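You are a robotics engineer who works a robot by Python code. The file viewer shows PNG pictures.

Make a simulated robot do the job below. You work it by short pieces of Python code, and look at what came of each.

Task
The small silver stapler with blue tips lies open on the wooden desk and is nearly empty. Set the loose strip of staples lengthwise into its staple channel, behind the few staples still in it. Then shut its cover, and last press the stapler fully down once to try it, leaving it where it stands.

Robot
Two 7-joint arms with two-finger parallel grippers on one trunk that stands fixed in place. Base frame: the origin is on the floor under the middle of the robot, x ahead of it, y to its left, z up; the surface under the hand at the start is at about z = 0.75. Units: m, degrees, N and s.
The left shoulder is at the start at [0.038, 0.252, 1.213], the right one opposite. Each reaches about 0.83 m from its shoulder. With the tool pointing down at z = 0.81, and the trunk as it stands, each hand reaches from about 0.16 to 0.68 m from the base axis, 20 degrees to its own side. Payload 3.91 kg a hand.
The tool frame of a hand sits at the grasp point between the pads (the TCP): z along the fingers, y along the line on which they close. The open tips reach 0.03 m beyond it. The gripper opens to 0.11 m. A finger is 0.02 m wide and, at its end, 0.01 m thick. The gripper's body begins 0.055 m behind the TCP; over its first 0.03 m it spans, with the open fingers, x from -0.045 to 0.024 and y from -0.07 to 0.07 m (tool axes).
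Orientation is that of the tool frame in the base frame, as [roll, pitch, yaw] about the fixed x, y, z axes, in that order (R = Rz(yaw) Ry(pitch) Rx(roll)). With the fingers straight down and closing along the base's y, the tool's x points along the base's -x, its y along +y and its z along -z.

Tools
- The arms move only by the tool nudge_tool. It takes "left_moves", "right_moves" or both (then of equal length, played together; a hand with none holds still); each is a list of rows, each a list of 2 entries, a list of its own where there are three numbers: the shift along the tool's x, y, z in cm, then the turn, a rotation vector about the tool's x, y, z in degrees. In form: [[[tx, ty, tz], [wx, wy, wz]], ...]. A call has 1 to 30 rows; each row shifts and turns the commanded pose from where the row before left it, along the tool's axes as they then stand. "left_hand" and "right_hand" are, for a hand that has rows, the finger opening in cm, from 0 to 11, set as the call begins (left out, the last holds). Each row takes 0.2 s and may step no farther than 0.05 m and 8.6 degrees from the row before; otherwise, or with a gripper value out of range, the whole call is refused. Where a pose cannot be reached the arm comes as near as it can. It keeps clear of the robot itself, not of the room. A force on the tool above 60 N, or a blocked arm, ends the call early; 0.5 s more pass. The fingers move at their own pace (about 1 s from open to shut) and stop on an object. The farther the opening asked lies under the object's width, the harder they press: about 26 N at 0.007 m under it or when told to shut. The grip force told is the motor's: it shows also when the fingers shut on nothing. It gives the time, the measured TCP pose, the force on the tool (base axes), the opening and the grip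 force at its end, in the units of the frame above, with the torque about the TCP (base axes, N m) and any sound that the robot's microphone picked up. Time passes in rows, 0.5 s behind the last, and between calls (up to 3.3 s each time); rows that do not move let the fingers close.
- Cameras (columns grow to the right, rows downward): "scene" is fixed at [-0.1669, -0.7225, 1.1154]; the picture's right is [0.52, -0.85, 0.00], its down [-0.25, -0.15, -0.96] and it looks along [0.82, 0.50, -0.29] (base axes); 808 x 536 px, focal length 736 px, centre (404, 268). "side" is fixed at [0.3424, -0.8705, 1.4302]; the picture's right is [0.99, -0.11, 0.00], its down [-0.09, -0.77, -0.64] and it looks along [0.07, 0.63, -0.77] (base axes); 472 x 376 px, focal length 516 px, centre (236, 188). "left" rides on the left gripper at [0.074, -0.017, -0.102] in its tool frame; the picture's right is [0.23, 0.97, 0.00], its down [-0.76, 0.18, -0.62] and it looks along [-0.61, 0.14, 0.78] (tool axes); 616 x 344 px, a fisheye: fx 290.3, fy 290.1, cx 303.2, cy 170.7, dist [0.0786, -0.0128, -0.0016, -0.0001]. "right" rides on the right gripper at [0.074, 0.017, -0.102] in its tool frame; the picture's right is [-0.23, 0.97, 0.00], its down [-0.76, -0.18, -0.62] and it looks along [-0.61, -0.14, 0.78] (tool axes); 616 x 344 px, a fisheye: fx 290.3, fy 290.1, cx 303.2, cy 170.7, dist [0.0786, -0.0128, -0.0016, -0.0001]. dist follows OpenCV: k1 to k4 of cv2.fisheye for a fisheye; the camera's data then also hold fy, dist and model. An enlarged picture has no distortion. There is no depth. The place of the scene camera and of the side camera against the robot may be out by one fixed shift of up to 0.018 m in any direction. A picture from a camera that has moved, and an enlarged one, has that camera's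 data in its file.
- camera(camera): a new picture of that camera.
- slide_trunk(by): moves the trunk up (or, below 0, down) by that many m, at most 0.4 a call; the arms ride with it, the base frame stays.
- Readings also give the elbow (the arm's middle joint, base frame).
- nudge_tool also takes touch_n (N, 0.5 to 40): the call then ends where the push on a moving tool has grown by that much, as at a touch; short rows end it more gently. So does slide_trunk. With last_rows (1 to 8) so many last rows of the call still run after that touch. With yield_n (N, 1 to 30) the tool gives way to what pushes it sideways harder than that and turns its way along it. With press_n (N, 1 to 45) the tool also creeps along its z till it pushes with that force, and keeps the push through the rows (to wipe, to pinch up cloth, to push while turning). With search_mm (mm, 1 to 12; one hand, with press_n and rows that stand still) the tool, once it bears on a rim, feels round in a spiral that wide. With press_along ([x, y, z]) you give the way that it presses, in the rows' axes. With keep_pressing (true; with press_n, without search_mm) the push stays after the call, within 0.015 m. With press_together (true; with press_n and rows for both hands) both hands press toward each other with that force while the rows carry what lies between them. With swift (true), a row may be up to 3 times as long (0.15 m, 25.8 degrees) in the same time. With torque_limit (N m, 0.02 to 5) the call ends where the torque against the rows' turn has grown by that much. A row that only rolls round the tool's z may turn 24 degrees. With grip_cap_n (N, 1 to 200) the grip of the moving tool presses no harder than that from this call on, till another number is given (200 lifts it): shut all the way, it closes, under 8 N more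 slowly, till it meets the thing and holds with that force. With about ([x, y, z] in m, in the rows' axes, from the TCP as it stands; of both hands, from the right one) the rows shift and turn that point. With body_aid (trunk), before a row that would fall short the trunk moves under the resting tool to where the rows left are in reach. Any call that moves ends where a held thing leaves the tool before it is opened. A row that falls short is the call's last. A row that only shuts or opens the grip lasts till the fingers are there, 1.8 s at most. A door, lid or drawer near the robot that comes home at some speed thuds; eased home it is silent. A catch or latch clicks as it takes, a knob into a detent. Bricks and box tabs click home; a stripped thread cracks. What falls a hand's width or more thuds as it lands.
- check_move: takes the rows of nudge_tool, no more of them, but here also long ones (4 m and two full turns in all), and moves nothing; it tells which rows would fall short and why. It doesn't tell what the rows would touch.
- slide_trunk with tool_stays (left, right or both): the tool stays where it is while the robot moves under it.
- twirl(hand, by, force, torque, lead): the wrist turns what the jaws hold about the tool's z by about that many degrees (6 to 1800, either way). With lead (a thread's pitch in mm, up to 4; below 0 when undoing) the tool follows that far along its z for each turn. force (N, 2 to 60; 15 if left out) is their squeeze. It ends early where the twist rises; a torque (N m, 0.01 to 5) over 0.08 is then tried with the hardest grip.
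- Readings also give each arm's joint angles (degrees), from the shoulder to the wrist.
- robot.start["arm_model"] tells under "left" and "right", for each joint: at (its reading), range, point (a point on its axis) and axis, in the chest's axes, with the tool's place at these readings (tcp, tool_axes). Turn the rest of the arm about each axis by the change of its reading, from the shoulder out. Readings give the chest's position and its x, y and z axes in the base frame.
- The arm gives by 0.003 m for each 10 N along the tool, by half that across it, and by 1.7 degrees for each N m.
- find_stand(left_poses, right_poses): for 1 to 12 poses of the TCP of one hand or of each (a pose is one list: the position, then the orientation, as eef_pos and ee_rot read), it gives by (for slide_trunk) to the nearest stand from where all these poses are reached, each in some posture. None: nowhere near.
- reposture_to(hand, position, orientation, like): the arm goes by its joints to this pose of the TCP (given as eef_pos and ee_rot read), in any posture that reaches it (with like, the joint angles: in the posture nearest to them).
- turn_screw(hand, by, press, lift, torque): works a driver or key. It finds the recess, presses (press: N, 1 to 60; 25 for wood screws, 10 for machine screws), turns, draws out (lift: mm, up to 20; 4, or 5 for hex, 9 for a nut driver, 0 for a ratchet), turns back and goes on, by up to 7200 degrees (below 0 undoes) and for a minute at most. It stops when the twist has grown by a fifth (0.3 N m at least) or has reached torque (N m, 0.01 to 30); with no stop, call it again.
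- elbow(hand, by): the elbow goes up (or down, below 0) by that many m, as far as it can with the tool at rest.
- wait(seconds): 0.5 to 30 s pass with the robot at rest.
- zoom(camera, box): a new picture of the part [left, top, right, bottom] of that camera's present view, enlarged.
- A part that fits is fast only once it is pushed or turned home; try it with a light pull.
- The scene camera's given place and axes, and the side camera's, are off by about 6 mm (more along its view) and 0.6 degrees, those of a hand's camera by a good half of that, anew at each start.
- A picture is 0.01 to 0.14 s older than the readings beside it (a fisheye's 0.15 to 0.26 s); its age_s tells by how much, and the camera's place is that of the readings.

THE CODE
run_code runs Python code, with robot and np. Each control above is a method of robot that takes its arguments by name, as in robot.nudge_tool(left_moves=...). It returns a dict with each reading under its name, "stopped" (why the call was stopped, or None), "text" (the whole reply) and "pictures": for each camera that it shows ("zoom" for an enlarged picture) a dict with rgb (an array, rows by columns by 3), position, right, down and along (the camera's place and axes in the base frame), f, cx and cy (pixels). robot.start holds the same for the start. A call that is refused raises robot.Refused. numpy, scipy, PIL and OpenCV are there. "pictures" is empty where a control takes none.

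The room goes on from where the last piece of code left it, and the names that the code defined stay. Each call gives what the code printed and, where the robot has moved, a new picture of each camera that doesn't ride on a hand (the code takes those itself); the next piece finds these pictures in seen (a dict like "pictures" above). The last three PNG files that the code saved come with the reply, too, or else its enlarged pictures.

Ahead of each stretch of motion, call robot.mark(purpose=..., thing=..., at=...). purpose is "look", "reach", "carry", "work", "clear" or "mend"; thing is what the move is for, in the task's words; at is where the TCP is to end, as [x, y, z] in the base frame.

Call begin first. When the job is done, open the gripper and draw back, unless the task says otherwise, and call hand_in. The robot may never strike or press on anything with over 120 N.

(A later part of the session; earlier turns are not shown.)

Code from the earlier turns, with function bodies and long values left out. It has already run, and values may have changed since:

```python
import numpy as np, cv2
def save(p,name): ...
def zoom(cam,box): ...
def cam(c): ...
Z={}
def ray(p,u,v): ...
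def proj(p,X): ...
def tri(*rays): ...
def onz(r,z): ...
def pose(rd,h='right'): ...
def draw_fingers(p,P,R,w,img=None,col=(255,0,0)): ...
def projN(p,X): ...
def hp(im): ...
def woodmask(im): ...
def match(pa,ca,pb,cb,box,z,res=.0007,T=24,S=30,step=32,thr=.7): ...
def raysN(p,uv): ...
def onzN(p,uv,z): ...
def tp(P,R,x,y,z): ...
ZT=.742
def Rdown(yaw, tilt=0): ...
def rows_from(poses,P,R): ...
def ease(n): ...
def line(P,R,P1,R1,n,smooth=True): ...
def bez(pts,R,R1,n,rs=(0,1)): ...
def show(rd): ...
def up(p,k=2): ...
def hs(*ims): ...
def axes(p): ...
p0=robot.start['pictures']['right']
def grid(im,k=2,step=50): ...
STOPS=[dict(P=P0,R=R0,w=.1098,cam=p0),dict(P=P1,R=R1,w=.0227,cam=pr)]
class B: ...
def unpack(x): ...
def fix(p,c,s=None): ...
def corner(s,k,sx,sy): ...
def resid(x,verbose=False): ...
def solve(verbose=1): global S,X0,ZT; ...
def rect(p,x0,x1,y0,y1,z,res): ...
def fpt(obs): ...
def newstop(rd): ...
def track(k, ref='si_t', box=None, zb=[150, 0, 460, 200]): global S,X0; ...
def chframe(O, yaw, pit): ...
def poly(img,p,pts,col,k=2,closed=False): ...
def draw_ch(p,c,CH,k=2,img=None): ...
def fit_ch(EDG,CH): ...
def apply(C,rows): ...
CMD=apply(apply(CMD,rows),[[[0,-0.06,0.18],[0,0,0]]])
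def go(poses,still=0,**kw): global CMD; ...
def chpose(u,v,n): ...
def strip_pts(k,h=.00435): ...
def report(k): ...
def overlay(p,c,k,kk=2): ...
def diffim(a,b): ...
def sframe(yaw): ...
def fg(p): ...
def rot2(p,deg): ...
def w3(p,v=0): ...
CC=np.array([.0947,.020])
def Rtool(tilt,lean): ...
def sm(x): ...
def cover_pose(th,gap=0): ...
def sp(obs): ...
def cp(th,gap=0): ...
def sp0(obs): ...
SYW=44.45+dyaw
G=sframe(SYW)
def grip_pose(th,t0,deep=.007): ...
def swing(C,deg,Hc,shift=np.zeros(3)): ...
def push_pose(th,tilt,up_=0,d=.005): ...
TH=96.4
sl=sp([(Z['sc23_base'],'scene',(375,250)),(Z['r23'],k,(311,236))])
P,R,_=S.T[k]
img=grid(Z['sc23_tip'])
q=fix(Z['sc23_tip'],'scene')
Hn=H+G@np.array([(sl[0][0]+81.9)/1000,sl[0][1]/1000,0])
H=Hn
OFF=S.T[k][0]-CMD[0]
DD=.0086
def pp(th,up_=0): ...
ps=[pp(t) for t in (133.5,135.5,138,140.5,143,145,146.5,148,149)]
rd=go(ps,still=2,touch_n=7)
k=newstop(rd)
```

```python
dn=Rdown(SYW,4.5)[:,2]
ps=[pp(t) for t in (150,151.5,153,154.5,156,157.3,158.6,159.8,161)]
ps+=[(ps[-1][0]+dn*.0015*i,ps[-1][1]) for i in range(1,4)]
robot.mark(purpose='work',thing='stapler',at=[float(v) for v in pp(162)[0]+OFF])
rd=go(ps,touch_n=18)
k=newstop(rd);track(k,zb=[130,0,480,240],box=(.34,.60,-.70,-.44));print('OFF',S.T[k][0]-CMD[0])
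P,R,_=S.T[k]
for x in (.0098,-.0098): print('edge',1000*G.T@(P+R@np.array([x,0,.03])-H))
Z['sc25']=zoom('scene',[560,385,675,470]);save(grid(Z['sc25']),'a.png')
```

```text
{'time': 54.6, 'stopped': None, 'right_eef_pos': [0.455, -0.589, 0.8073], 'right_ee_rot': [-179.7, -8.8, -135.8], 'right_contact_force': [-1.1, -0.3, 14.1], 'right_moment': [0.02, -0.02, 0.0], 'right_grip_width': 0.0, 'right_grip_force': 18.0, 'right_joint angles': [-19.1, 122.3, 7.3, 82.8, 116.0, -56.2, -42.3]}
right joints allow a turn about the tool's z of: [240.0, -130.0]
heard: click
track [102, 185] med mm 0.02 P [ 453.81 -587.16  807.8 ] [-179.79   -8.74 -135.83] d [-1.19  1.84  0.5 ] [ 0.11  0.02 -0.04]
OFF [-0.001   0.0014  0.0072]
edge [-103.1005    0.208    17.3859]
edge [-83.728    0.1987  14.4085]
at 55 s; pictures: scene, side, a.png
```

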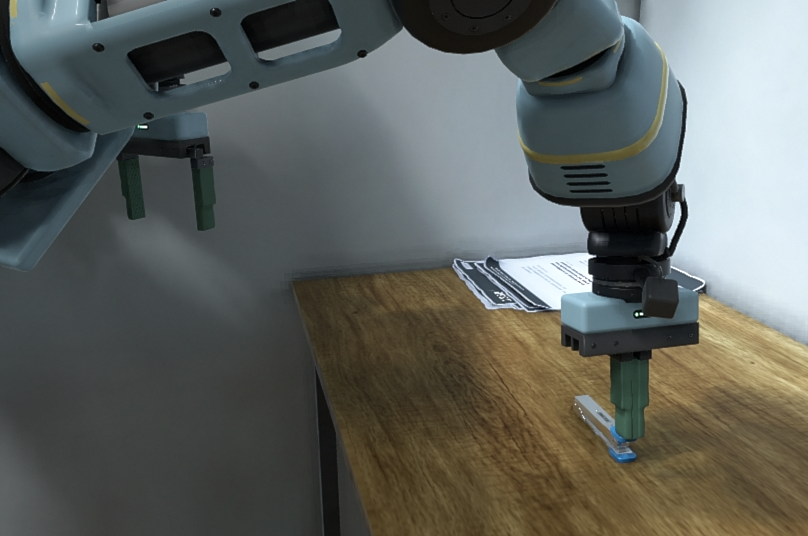

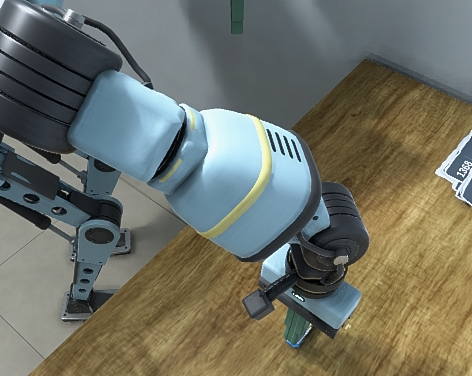

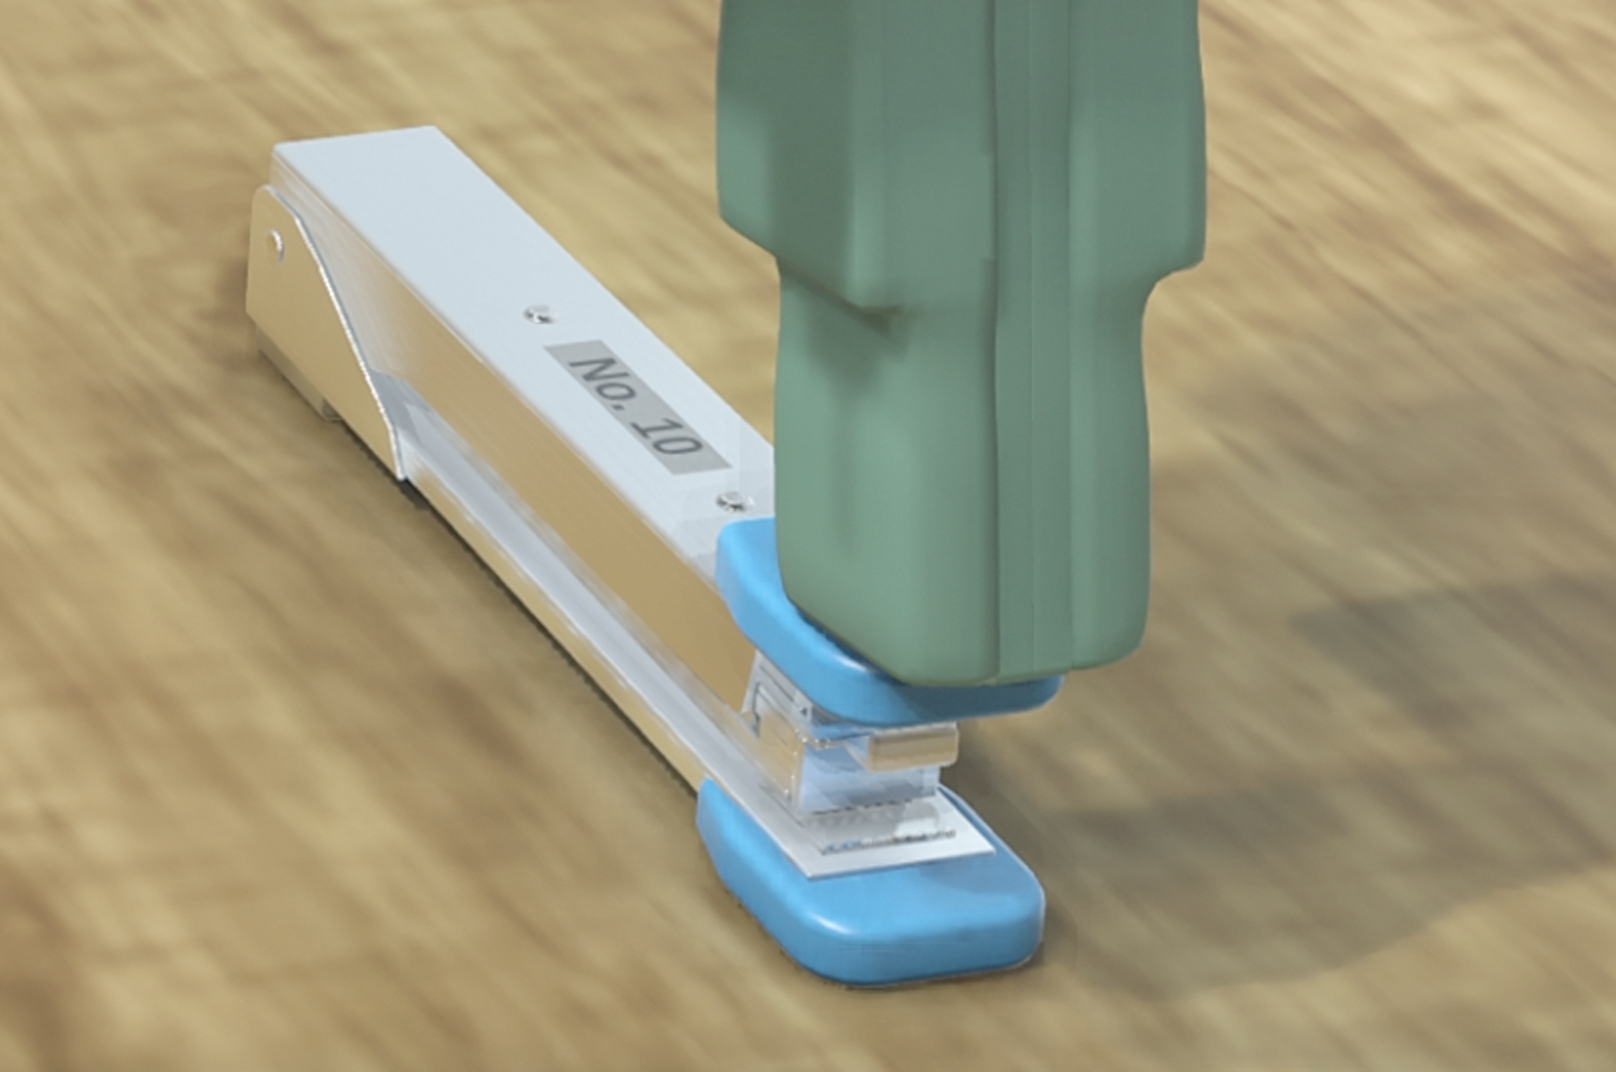

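```python
ps=[(CMD[0]+dn*.0014*i,CMD[1]) for i in range(1,6)]
rd=go(ps,touch_n=20)
k=newstop(rd);track(k,zb=[130,0,480,240],box=(.34,.60,-.70,-.44));print('OFF',S.T[k][0]-CMD[0])
P,R,_=S.T[k]
for x in (.0098,-.0098): print('edge',1000*G.T@(P+R@np.array([x,0,.03])-H))
Z['sc26']=zoom('scene',[560,385,675,470]);save(grid(Z['sc26']),'a.png')
```

```text
{'time': 55.8, 'stopped': None, 'right_eef_pos': [0.4551, -0.5885, 0.805], 'right_ee_rot': [-179.6, -8.7, -135.8], 'right_contact_force': [-1.6, 0.1, 24.6], 'right_moment': [0.07, 0.0, 0.02], 'right_grip_width': 0.0, 'right_grip_force': 18.4, 'right_joint angles': [-18.7, 123.3, 5.7, 82.7, 117.7, -55.0, -43.2]}
right joints allow a turn about the tool's z of: [240.0, -130.0]
track [92, 174] med mm 0.02 P [ 453.76 -587.55  804.94] [-179.7    -8.6  -135.81] d [-1.34  0.95 -0.06] [ 0.14 -0.   -0.03]
OFF [-0.0006  0.0014  0.0113]
edge [-103.3427   -0.0946   14.4981]
edge [-83.9631  -0.0981  11.5666]
at 56 s; pictures: scene, side, a.png
```

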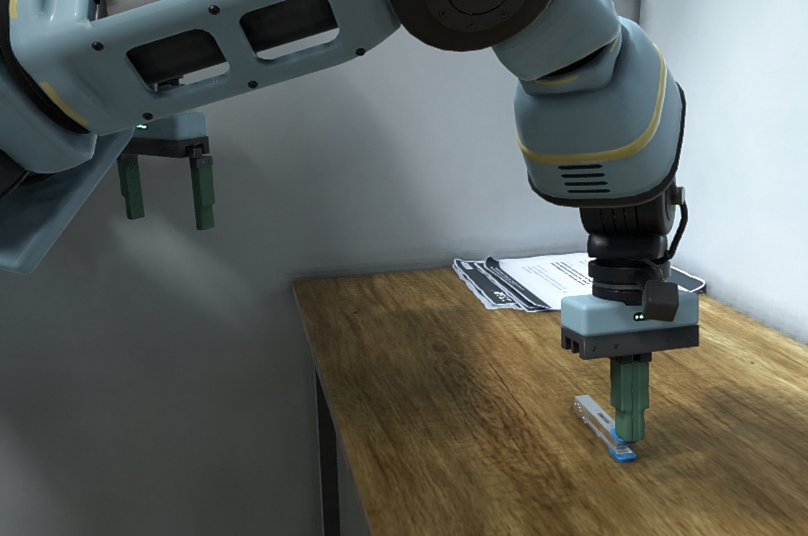

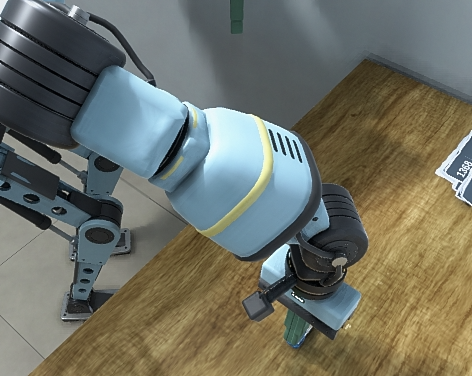

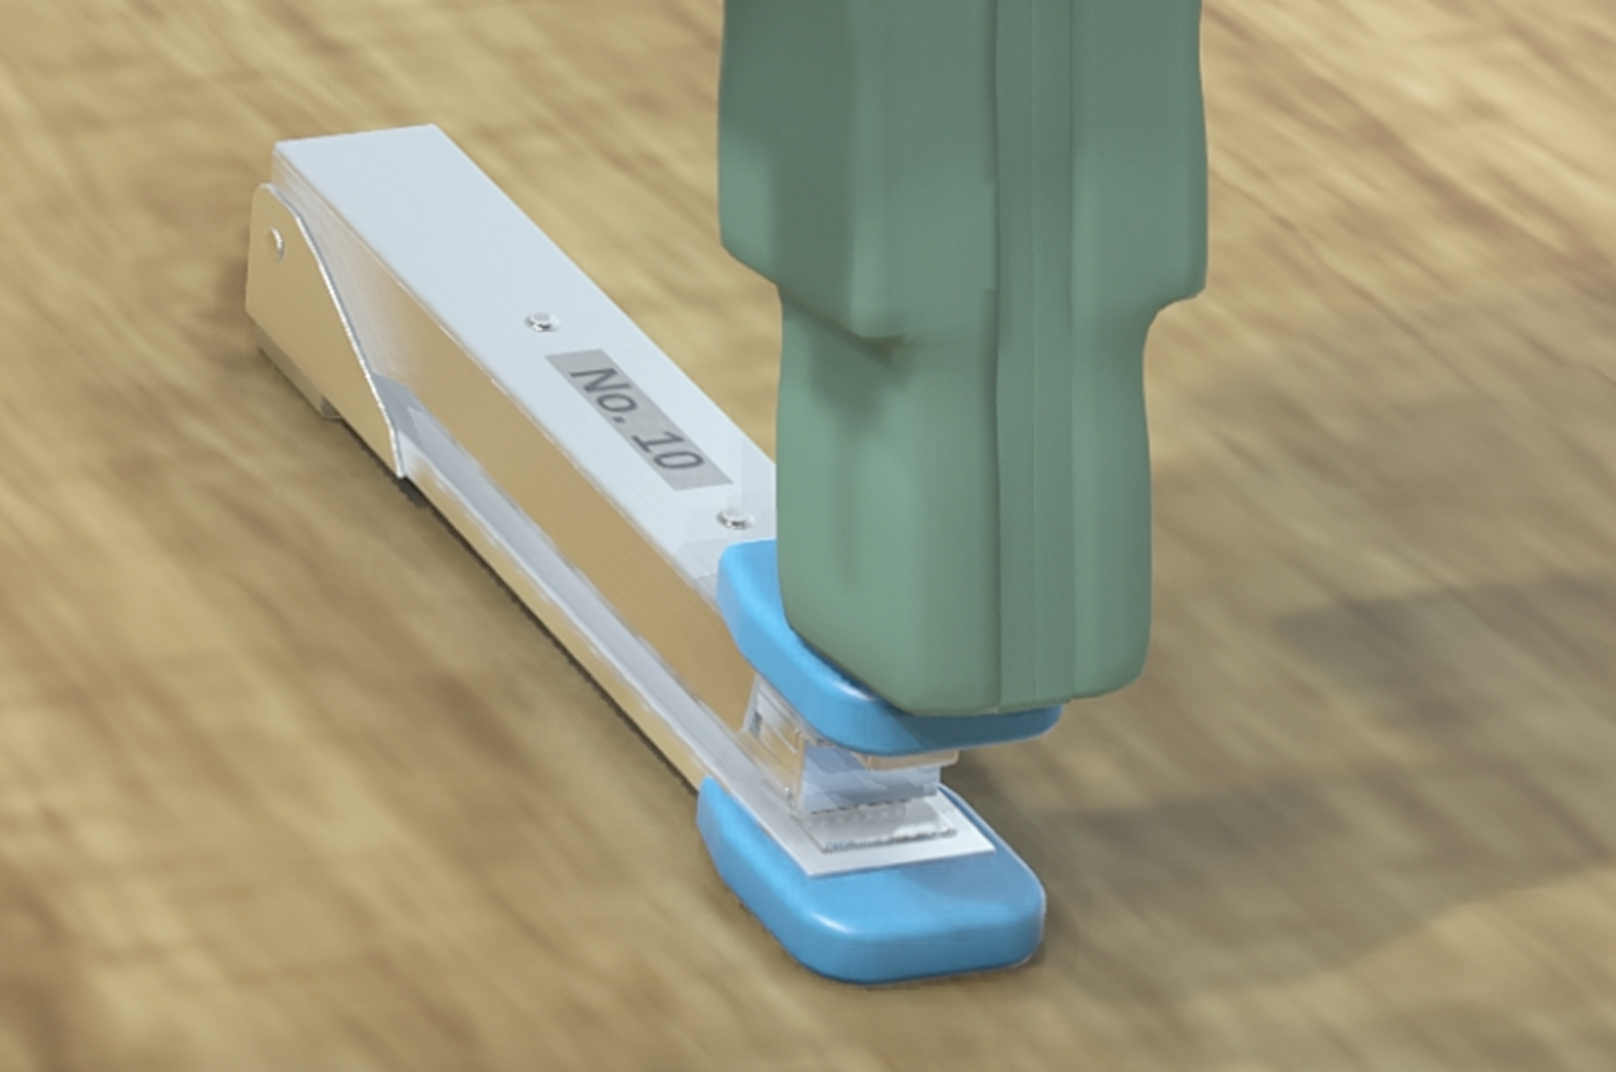

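```python
ps=[(CMD[0]+dn*.0013*i,CMD[1]) for i in range(1,5)]
rd=go(ps,touch_n=18)
k=newstop(rd);track(k,zb=[130,0,480,240],box=(.34,.60,-.70,-.44));print('OFF',S.T[k][0]-CMD[0])
P,R,_=S.T[k]
for x in (.0098,-.0098): print('edge',1000*G.T@(P+R@np.array([x,0,.03])-H))
Z['sc27']=zoom('scene',[560,385,675,470]);save(grid(Z['sc27']),'a.png');save(up(diffim(Z['sc26'],Z['sc27'])),'b.png')
```

```text
{'time': 56.9, 'stopped': None, 'right_eef_pos': [0.4555, -0.5886, 0.8048], 'right_ee_rot': [-179.8, -8.9, -135.7], 'right_contact_force': [-4.5, -2.0, 36.7], 'right_moment': [0.07, 0.04, 0.0], 'right_grip_width': 0.0, 'right_grip_force': 18.3, 'right_joint angles': [-19.4, 123.4, 6.2, 82.1, 118.0, -55.3, -43.6]}
right joints allow a turn about the tool's z of: [240.0, -130.0]
track [91, 172] med mm 0.019 P [ 454.15 -587.56  804.76] [-179.83   -8.73 -135.68] d [-1.35  1.04 -0.04] [ 0.15 -0.1   0.01]
OFF [0.0001 0.0016 0.0163]
edge [-103.1259   -0.3333   14.3454]
edge [-83.7529  -0.2937  11.3715]
at 57 s; pictures: scene, side, a.png, b.png
```

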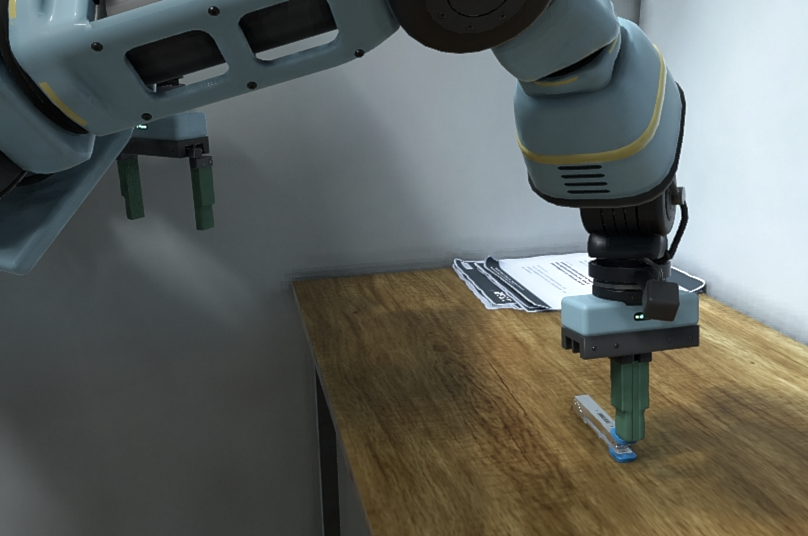

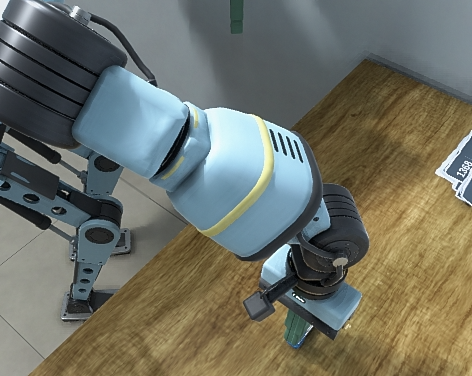

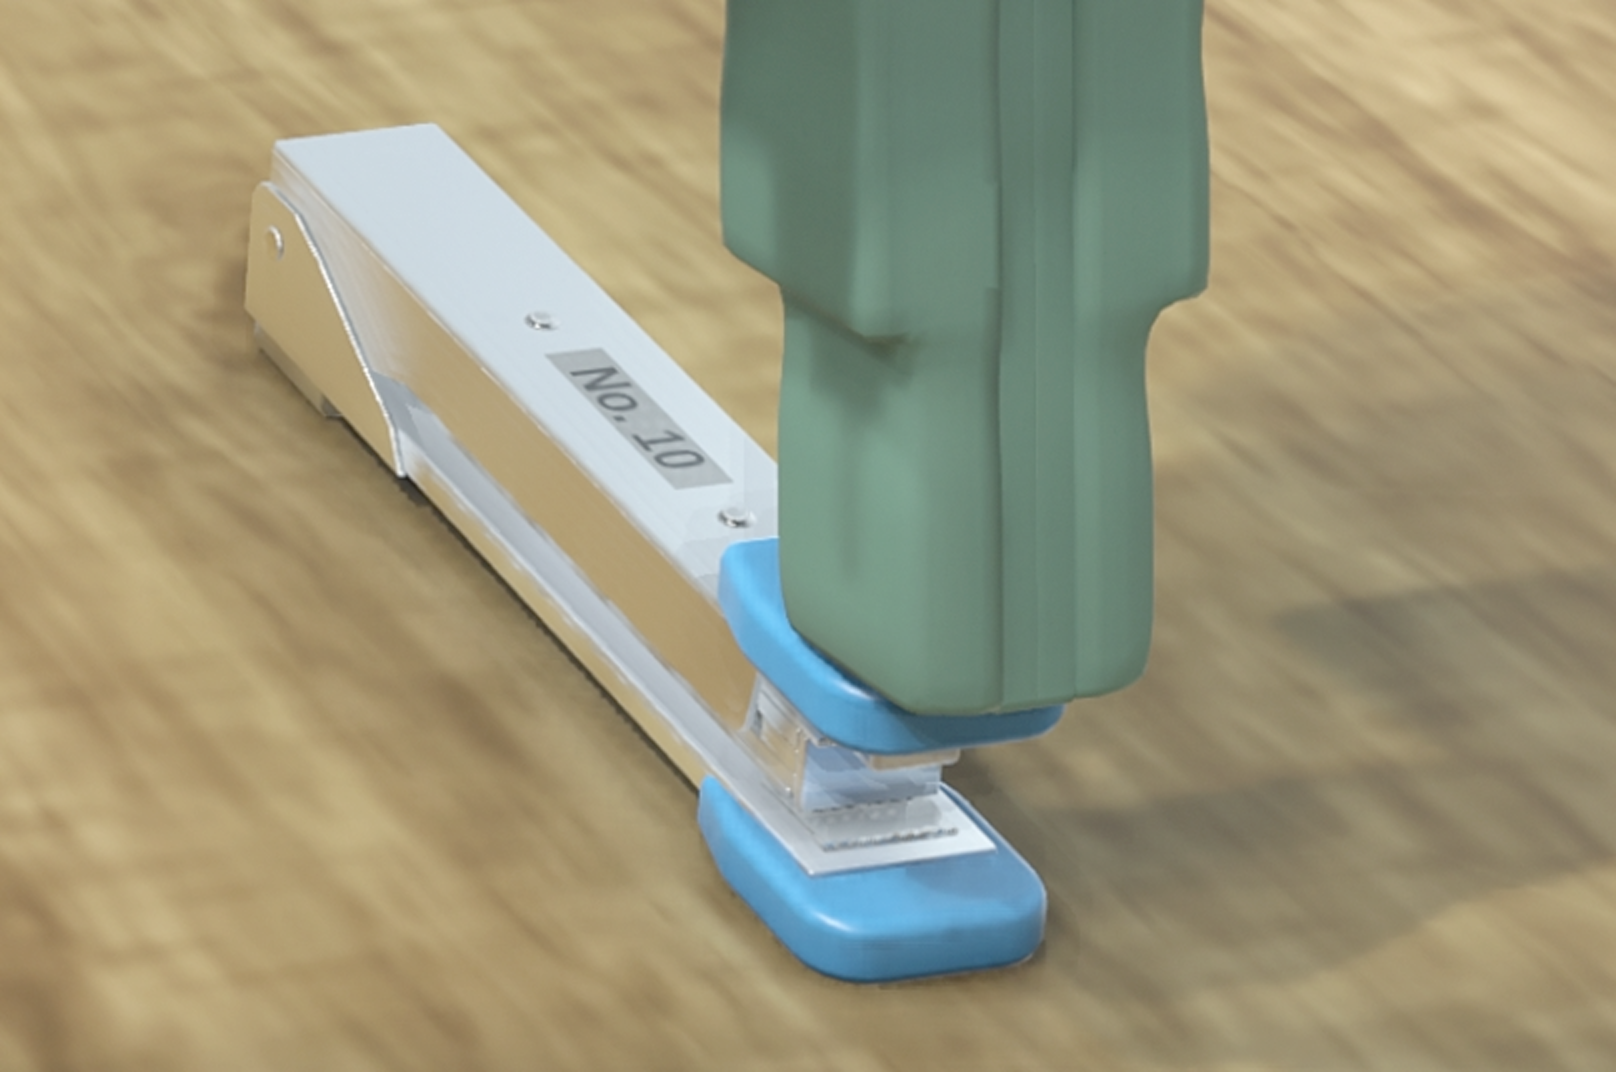

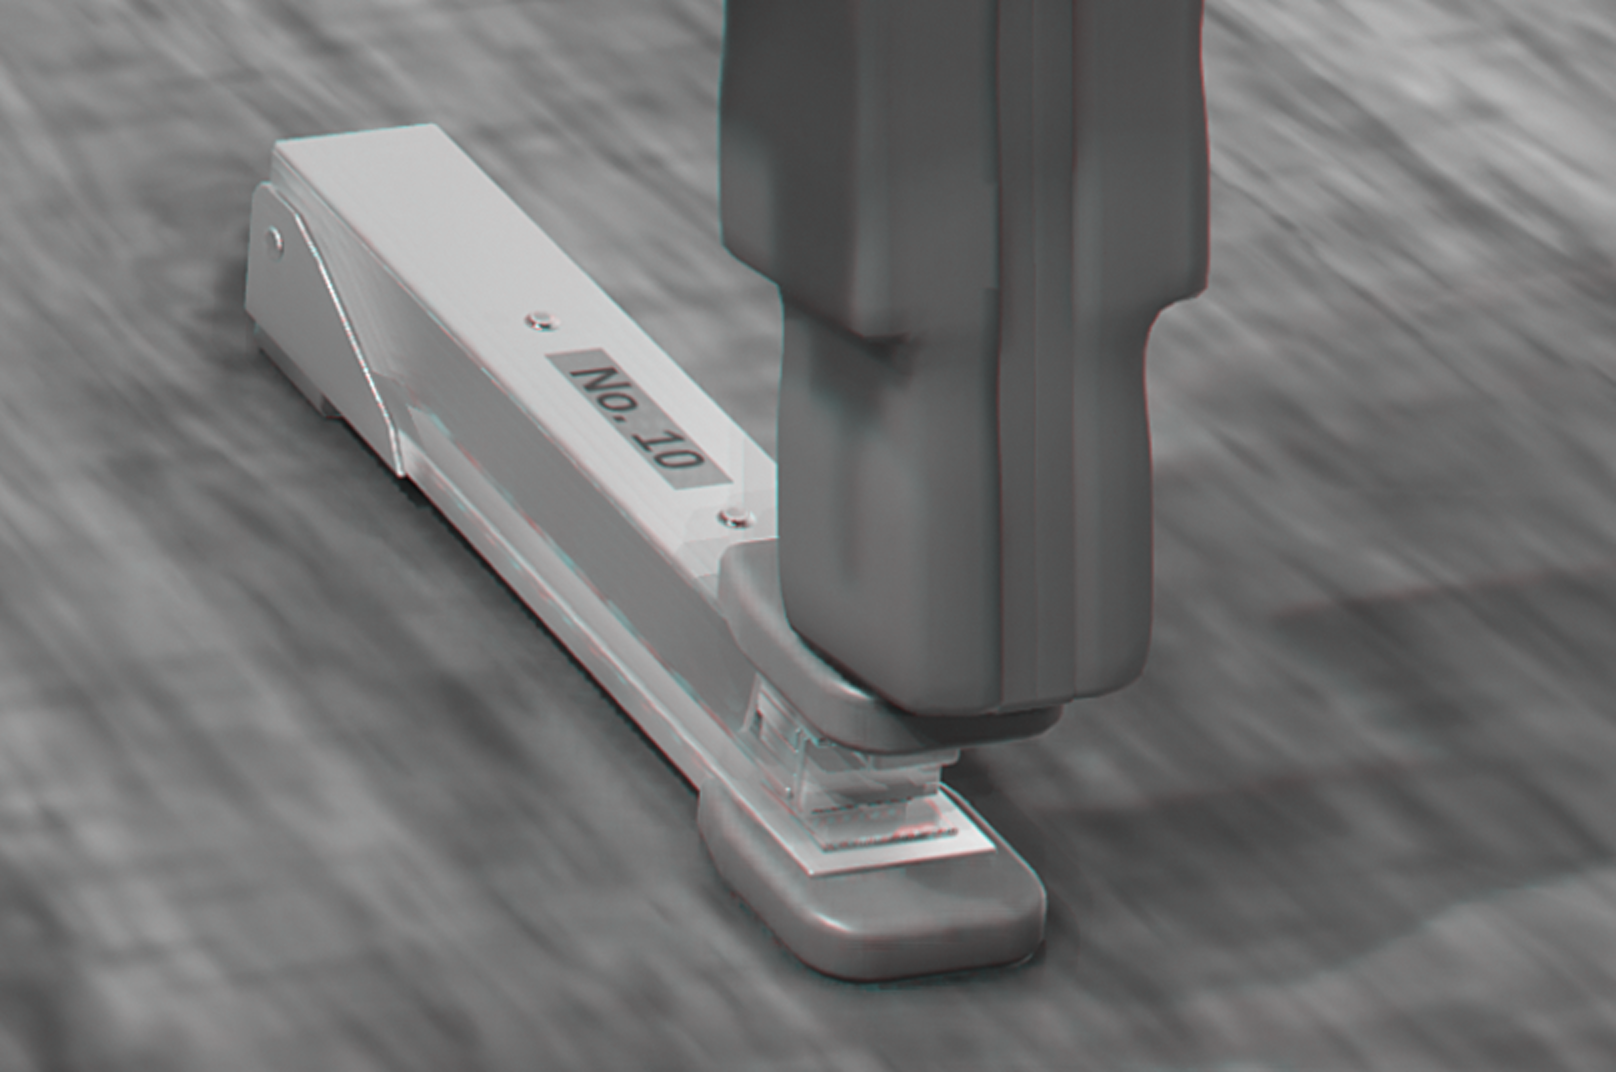

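```python
Pb=pp(161)[0]
ps=[(CMD[0]+(Pb-CMD[0])*s,CMD[1]) for s in (.15,.42,.72,1)]+[pp(t) for t in (158,155,152,149,146)]+[pp(144.5,.003),pp(144.5,.009),pp(144.5,.013)]
Pend=ps[-1][0]+np.array([-.03,.05,.12])
robot.mark(purpose='clear',thing='stapler',at=[float(v) for v in Pend])
rd=go(ps)
rd=go(bez([CMD[0],CMD[0]+[0,0,.07],Pend],CMD[1],Rdown(SYW,0),8),right_hand=8)
k=newstop(rd)
Z['sc28']=zoom('scene',[560,385,675,470]);save(grid(Z['sc28']),'a.png');Z['si28']=zoom('side',[270,280,360,355]);save(grid(Z['si28']),'b.png');save(up(STOPS[k]['cam']),'c.png')
```

```text
{'time': 59.6, 'stopped': None, 'right_eef_pos': [0.4626, -0.5825, 0.843], 'right_ee_rot': [180.0, -9.0, -135.7], 'right_contact_force': [0.1, 1.0, 0.1], 'right_moment': [0.0, -0.01, 0.0], 'right_grip_width': 0.0, 'right_grip_force': 18.2, 'right_joint angles': [-12.8, 123.9, 5.3, 83.9, 117.9, -60.5, -42.8]}
right joints allow a turn about the tool's z of: [230.0, -130.0]
{'time': 61.6, 'stopped': None, 'right_eef_pos': [0.4325, -0.5326, 0.9634], 'right_ee_rot': [179.9, -0.5, -135.7], 'right_contact_force': [-0.7, 0.0, 0.5], 'right_moment': [0.01, 0.03, 0.02], 'right_grip_width': 0.0801, 'right_grip_force': 0.2, 'right_joint angles': [19.0, 122.0, -4.5, 99.3, 119.8, -69.8, -38.4]}
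right joints allow a turn about the tool's z of: [230.0, -140.0]
at 62 s; pictures: scene, side, a.png, b.png, c.png
```

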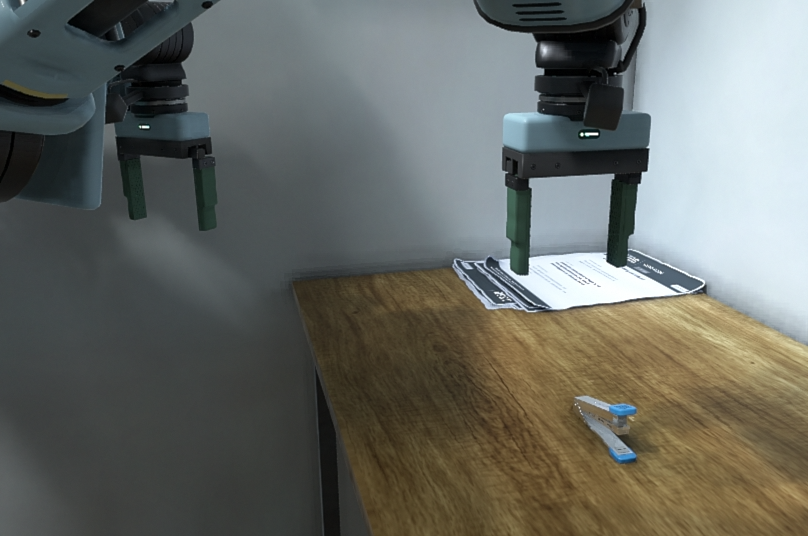

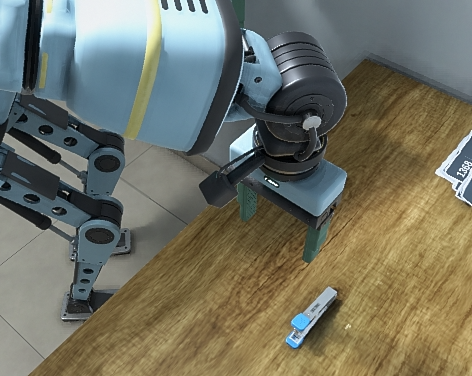

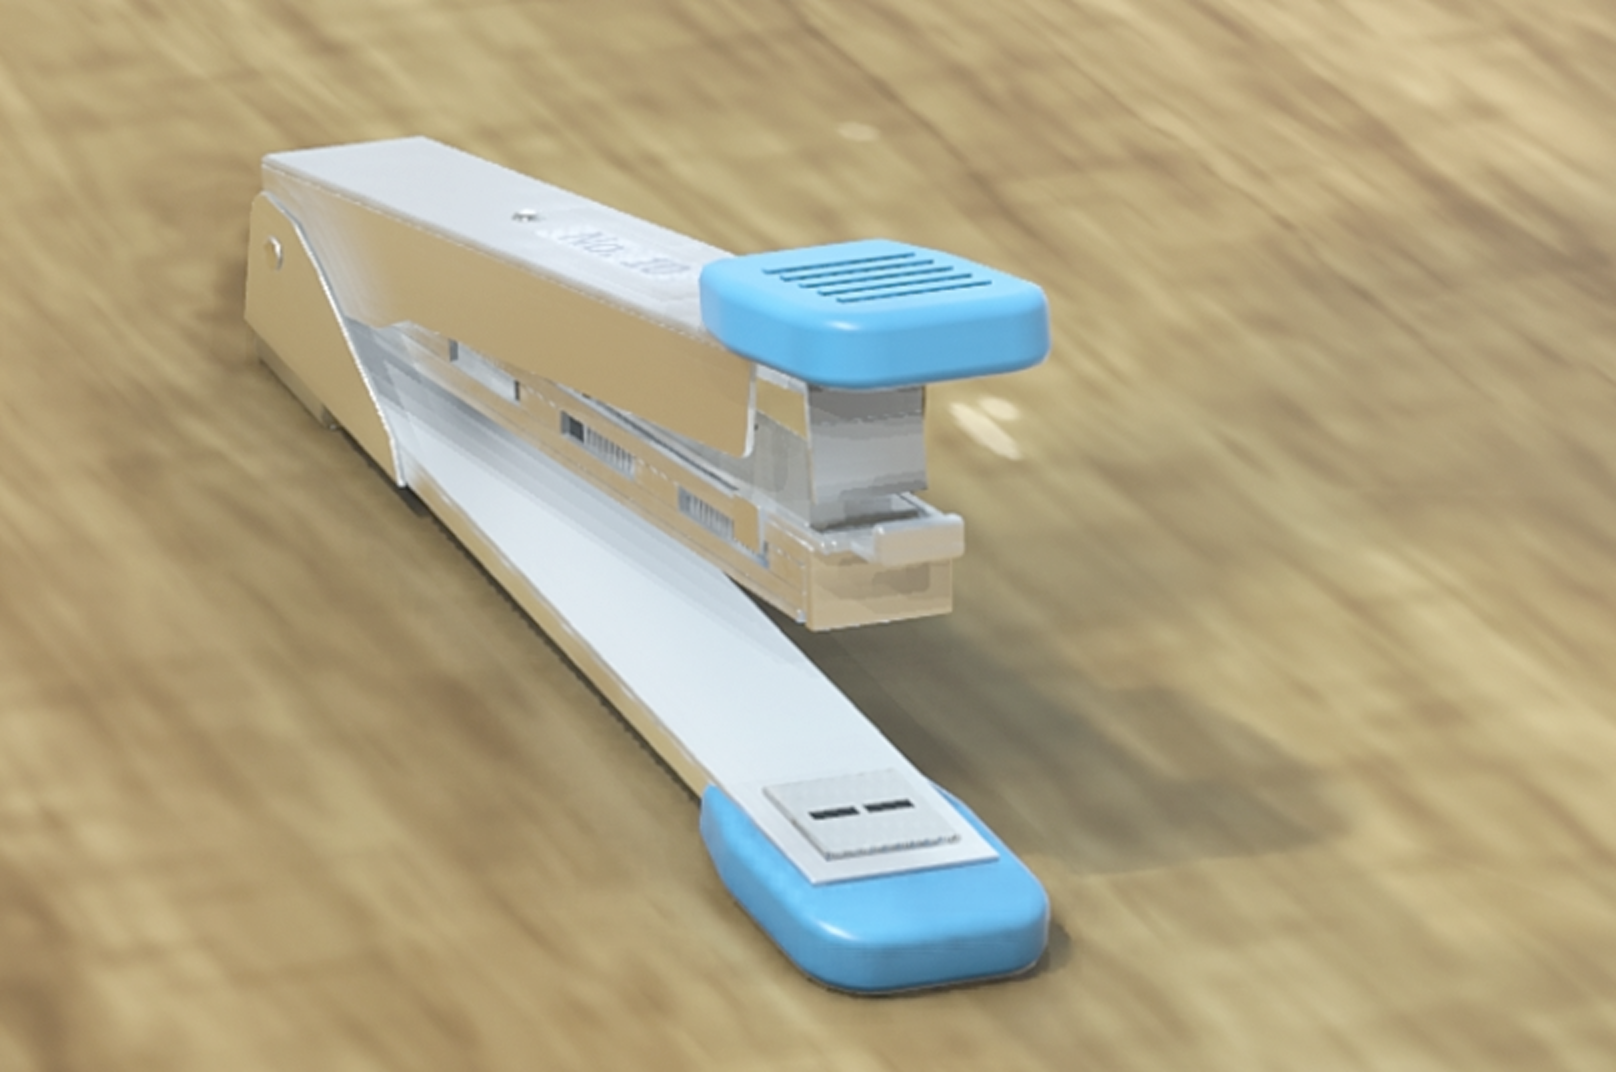

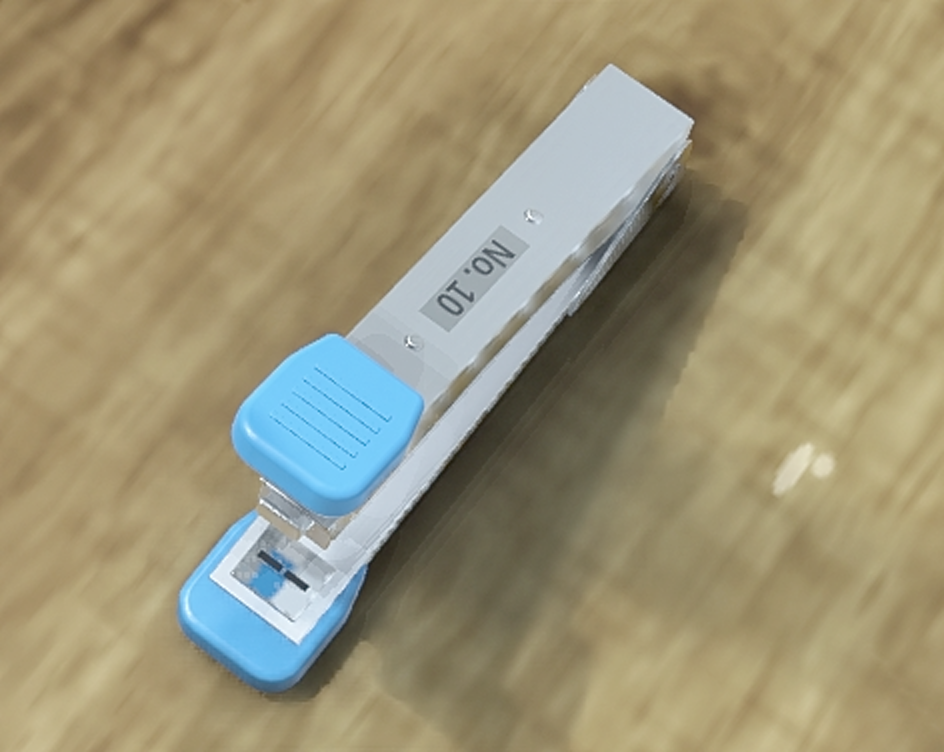

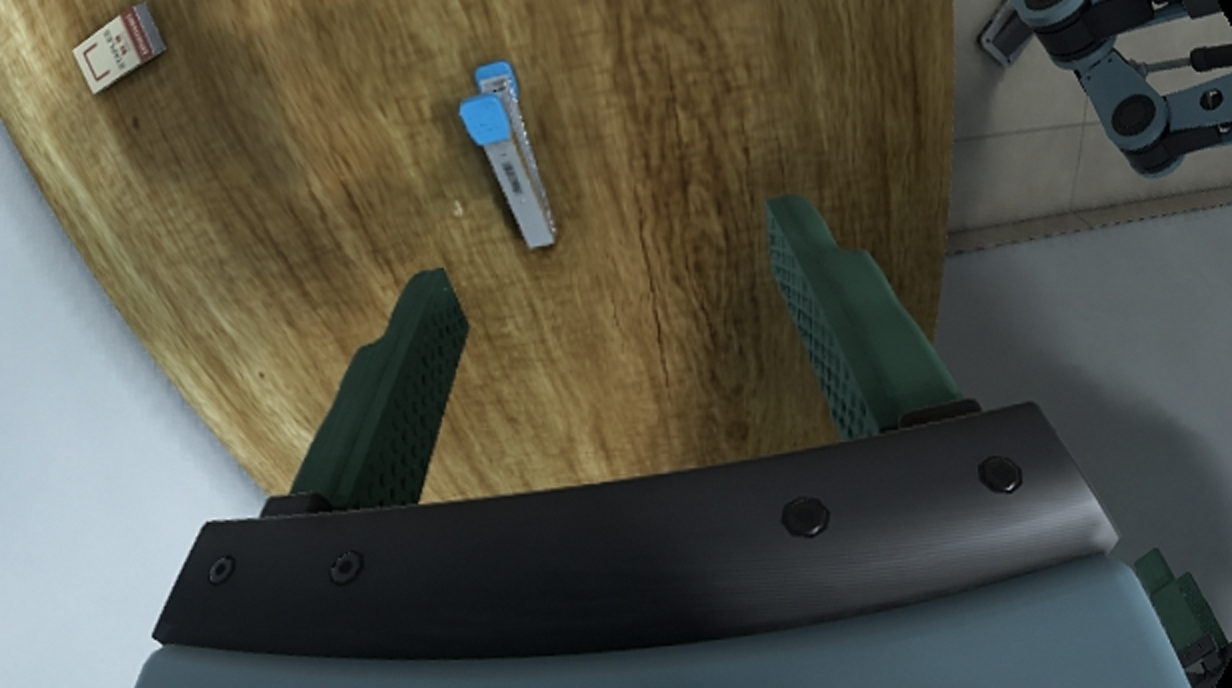

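```python
X,e=fpt([(Z['sc28'],'scene',(861/2,809/2)),(Z['si28'],'side',(283/2,570/2))])
Xs,_=fpt([(Z['sc_base'],'scene',(389,243)),(Z['si_base'],'side',(1038-808,205))])
print('anvil moved mm',1000*(X-Xs),e)
track(k,zb=[130,0,480,240],box=(.34,.60,-.70,-.44))
print('box now',onz(ray(fix(STOPS[k]['cam'],k),60,25),ZT+.01),'at start',onz(ray(fix(p0,0),123,215),ZT+.01))
```

```text
anvil moved mm [-4.9191 -2.0847  0.0148] [np.float64(0.01), np.float64(0.01)]
track [189, 271] med mm 0.018 P [ 431.89 -532.46  960.51] [-179.99   -0.27 -135.67] d [-0.61  0.14 -2.89] [ 0.08 -0.24  0.03]
box now [ 0.5295 -0.8008  0.7604] at start [ 0.523  -0.7968  0.7604]
at 62 s; pictures: 239_zoom.png
```

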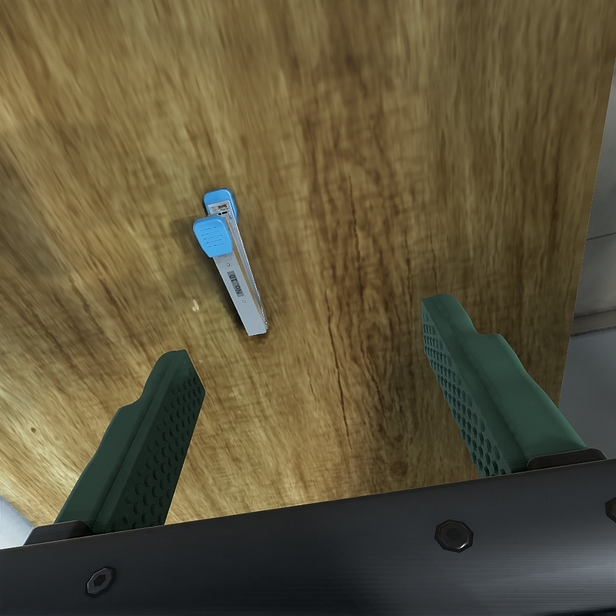

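Request:
hand_in()

```text
Handed in.
```

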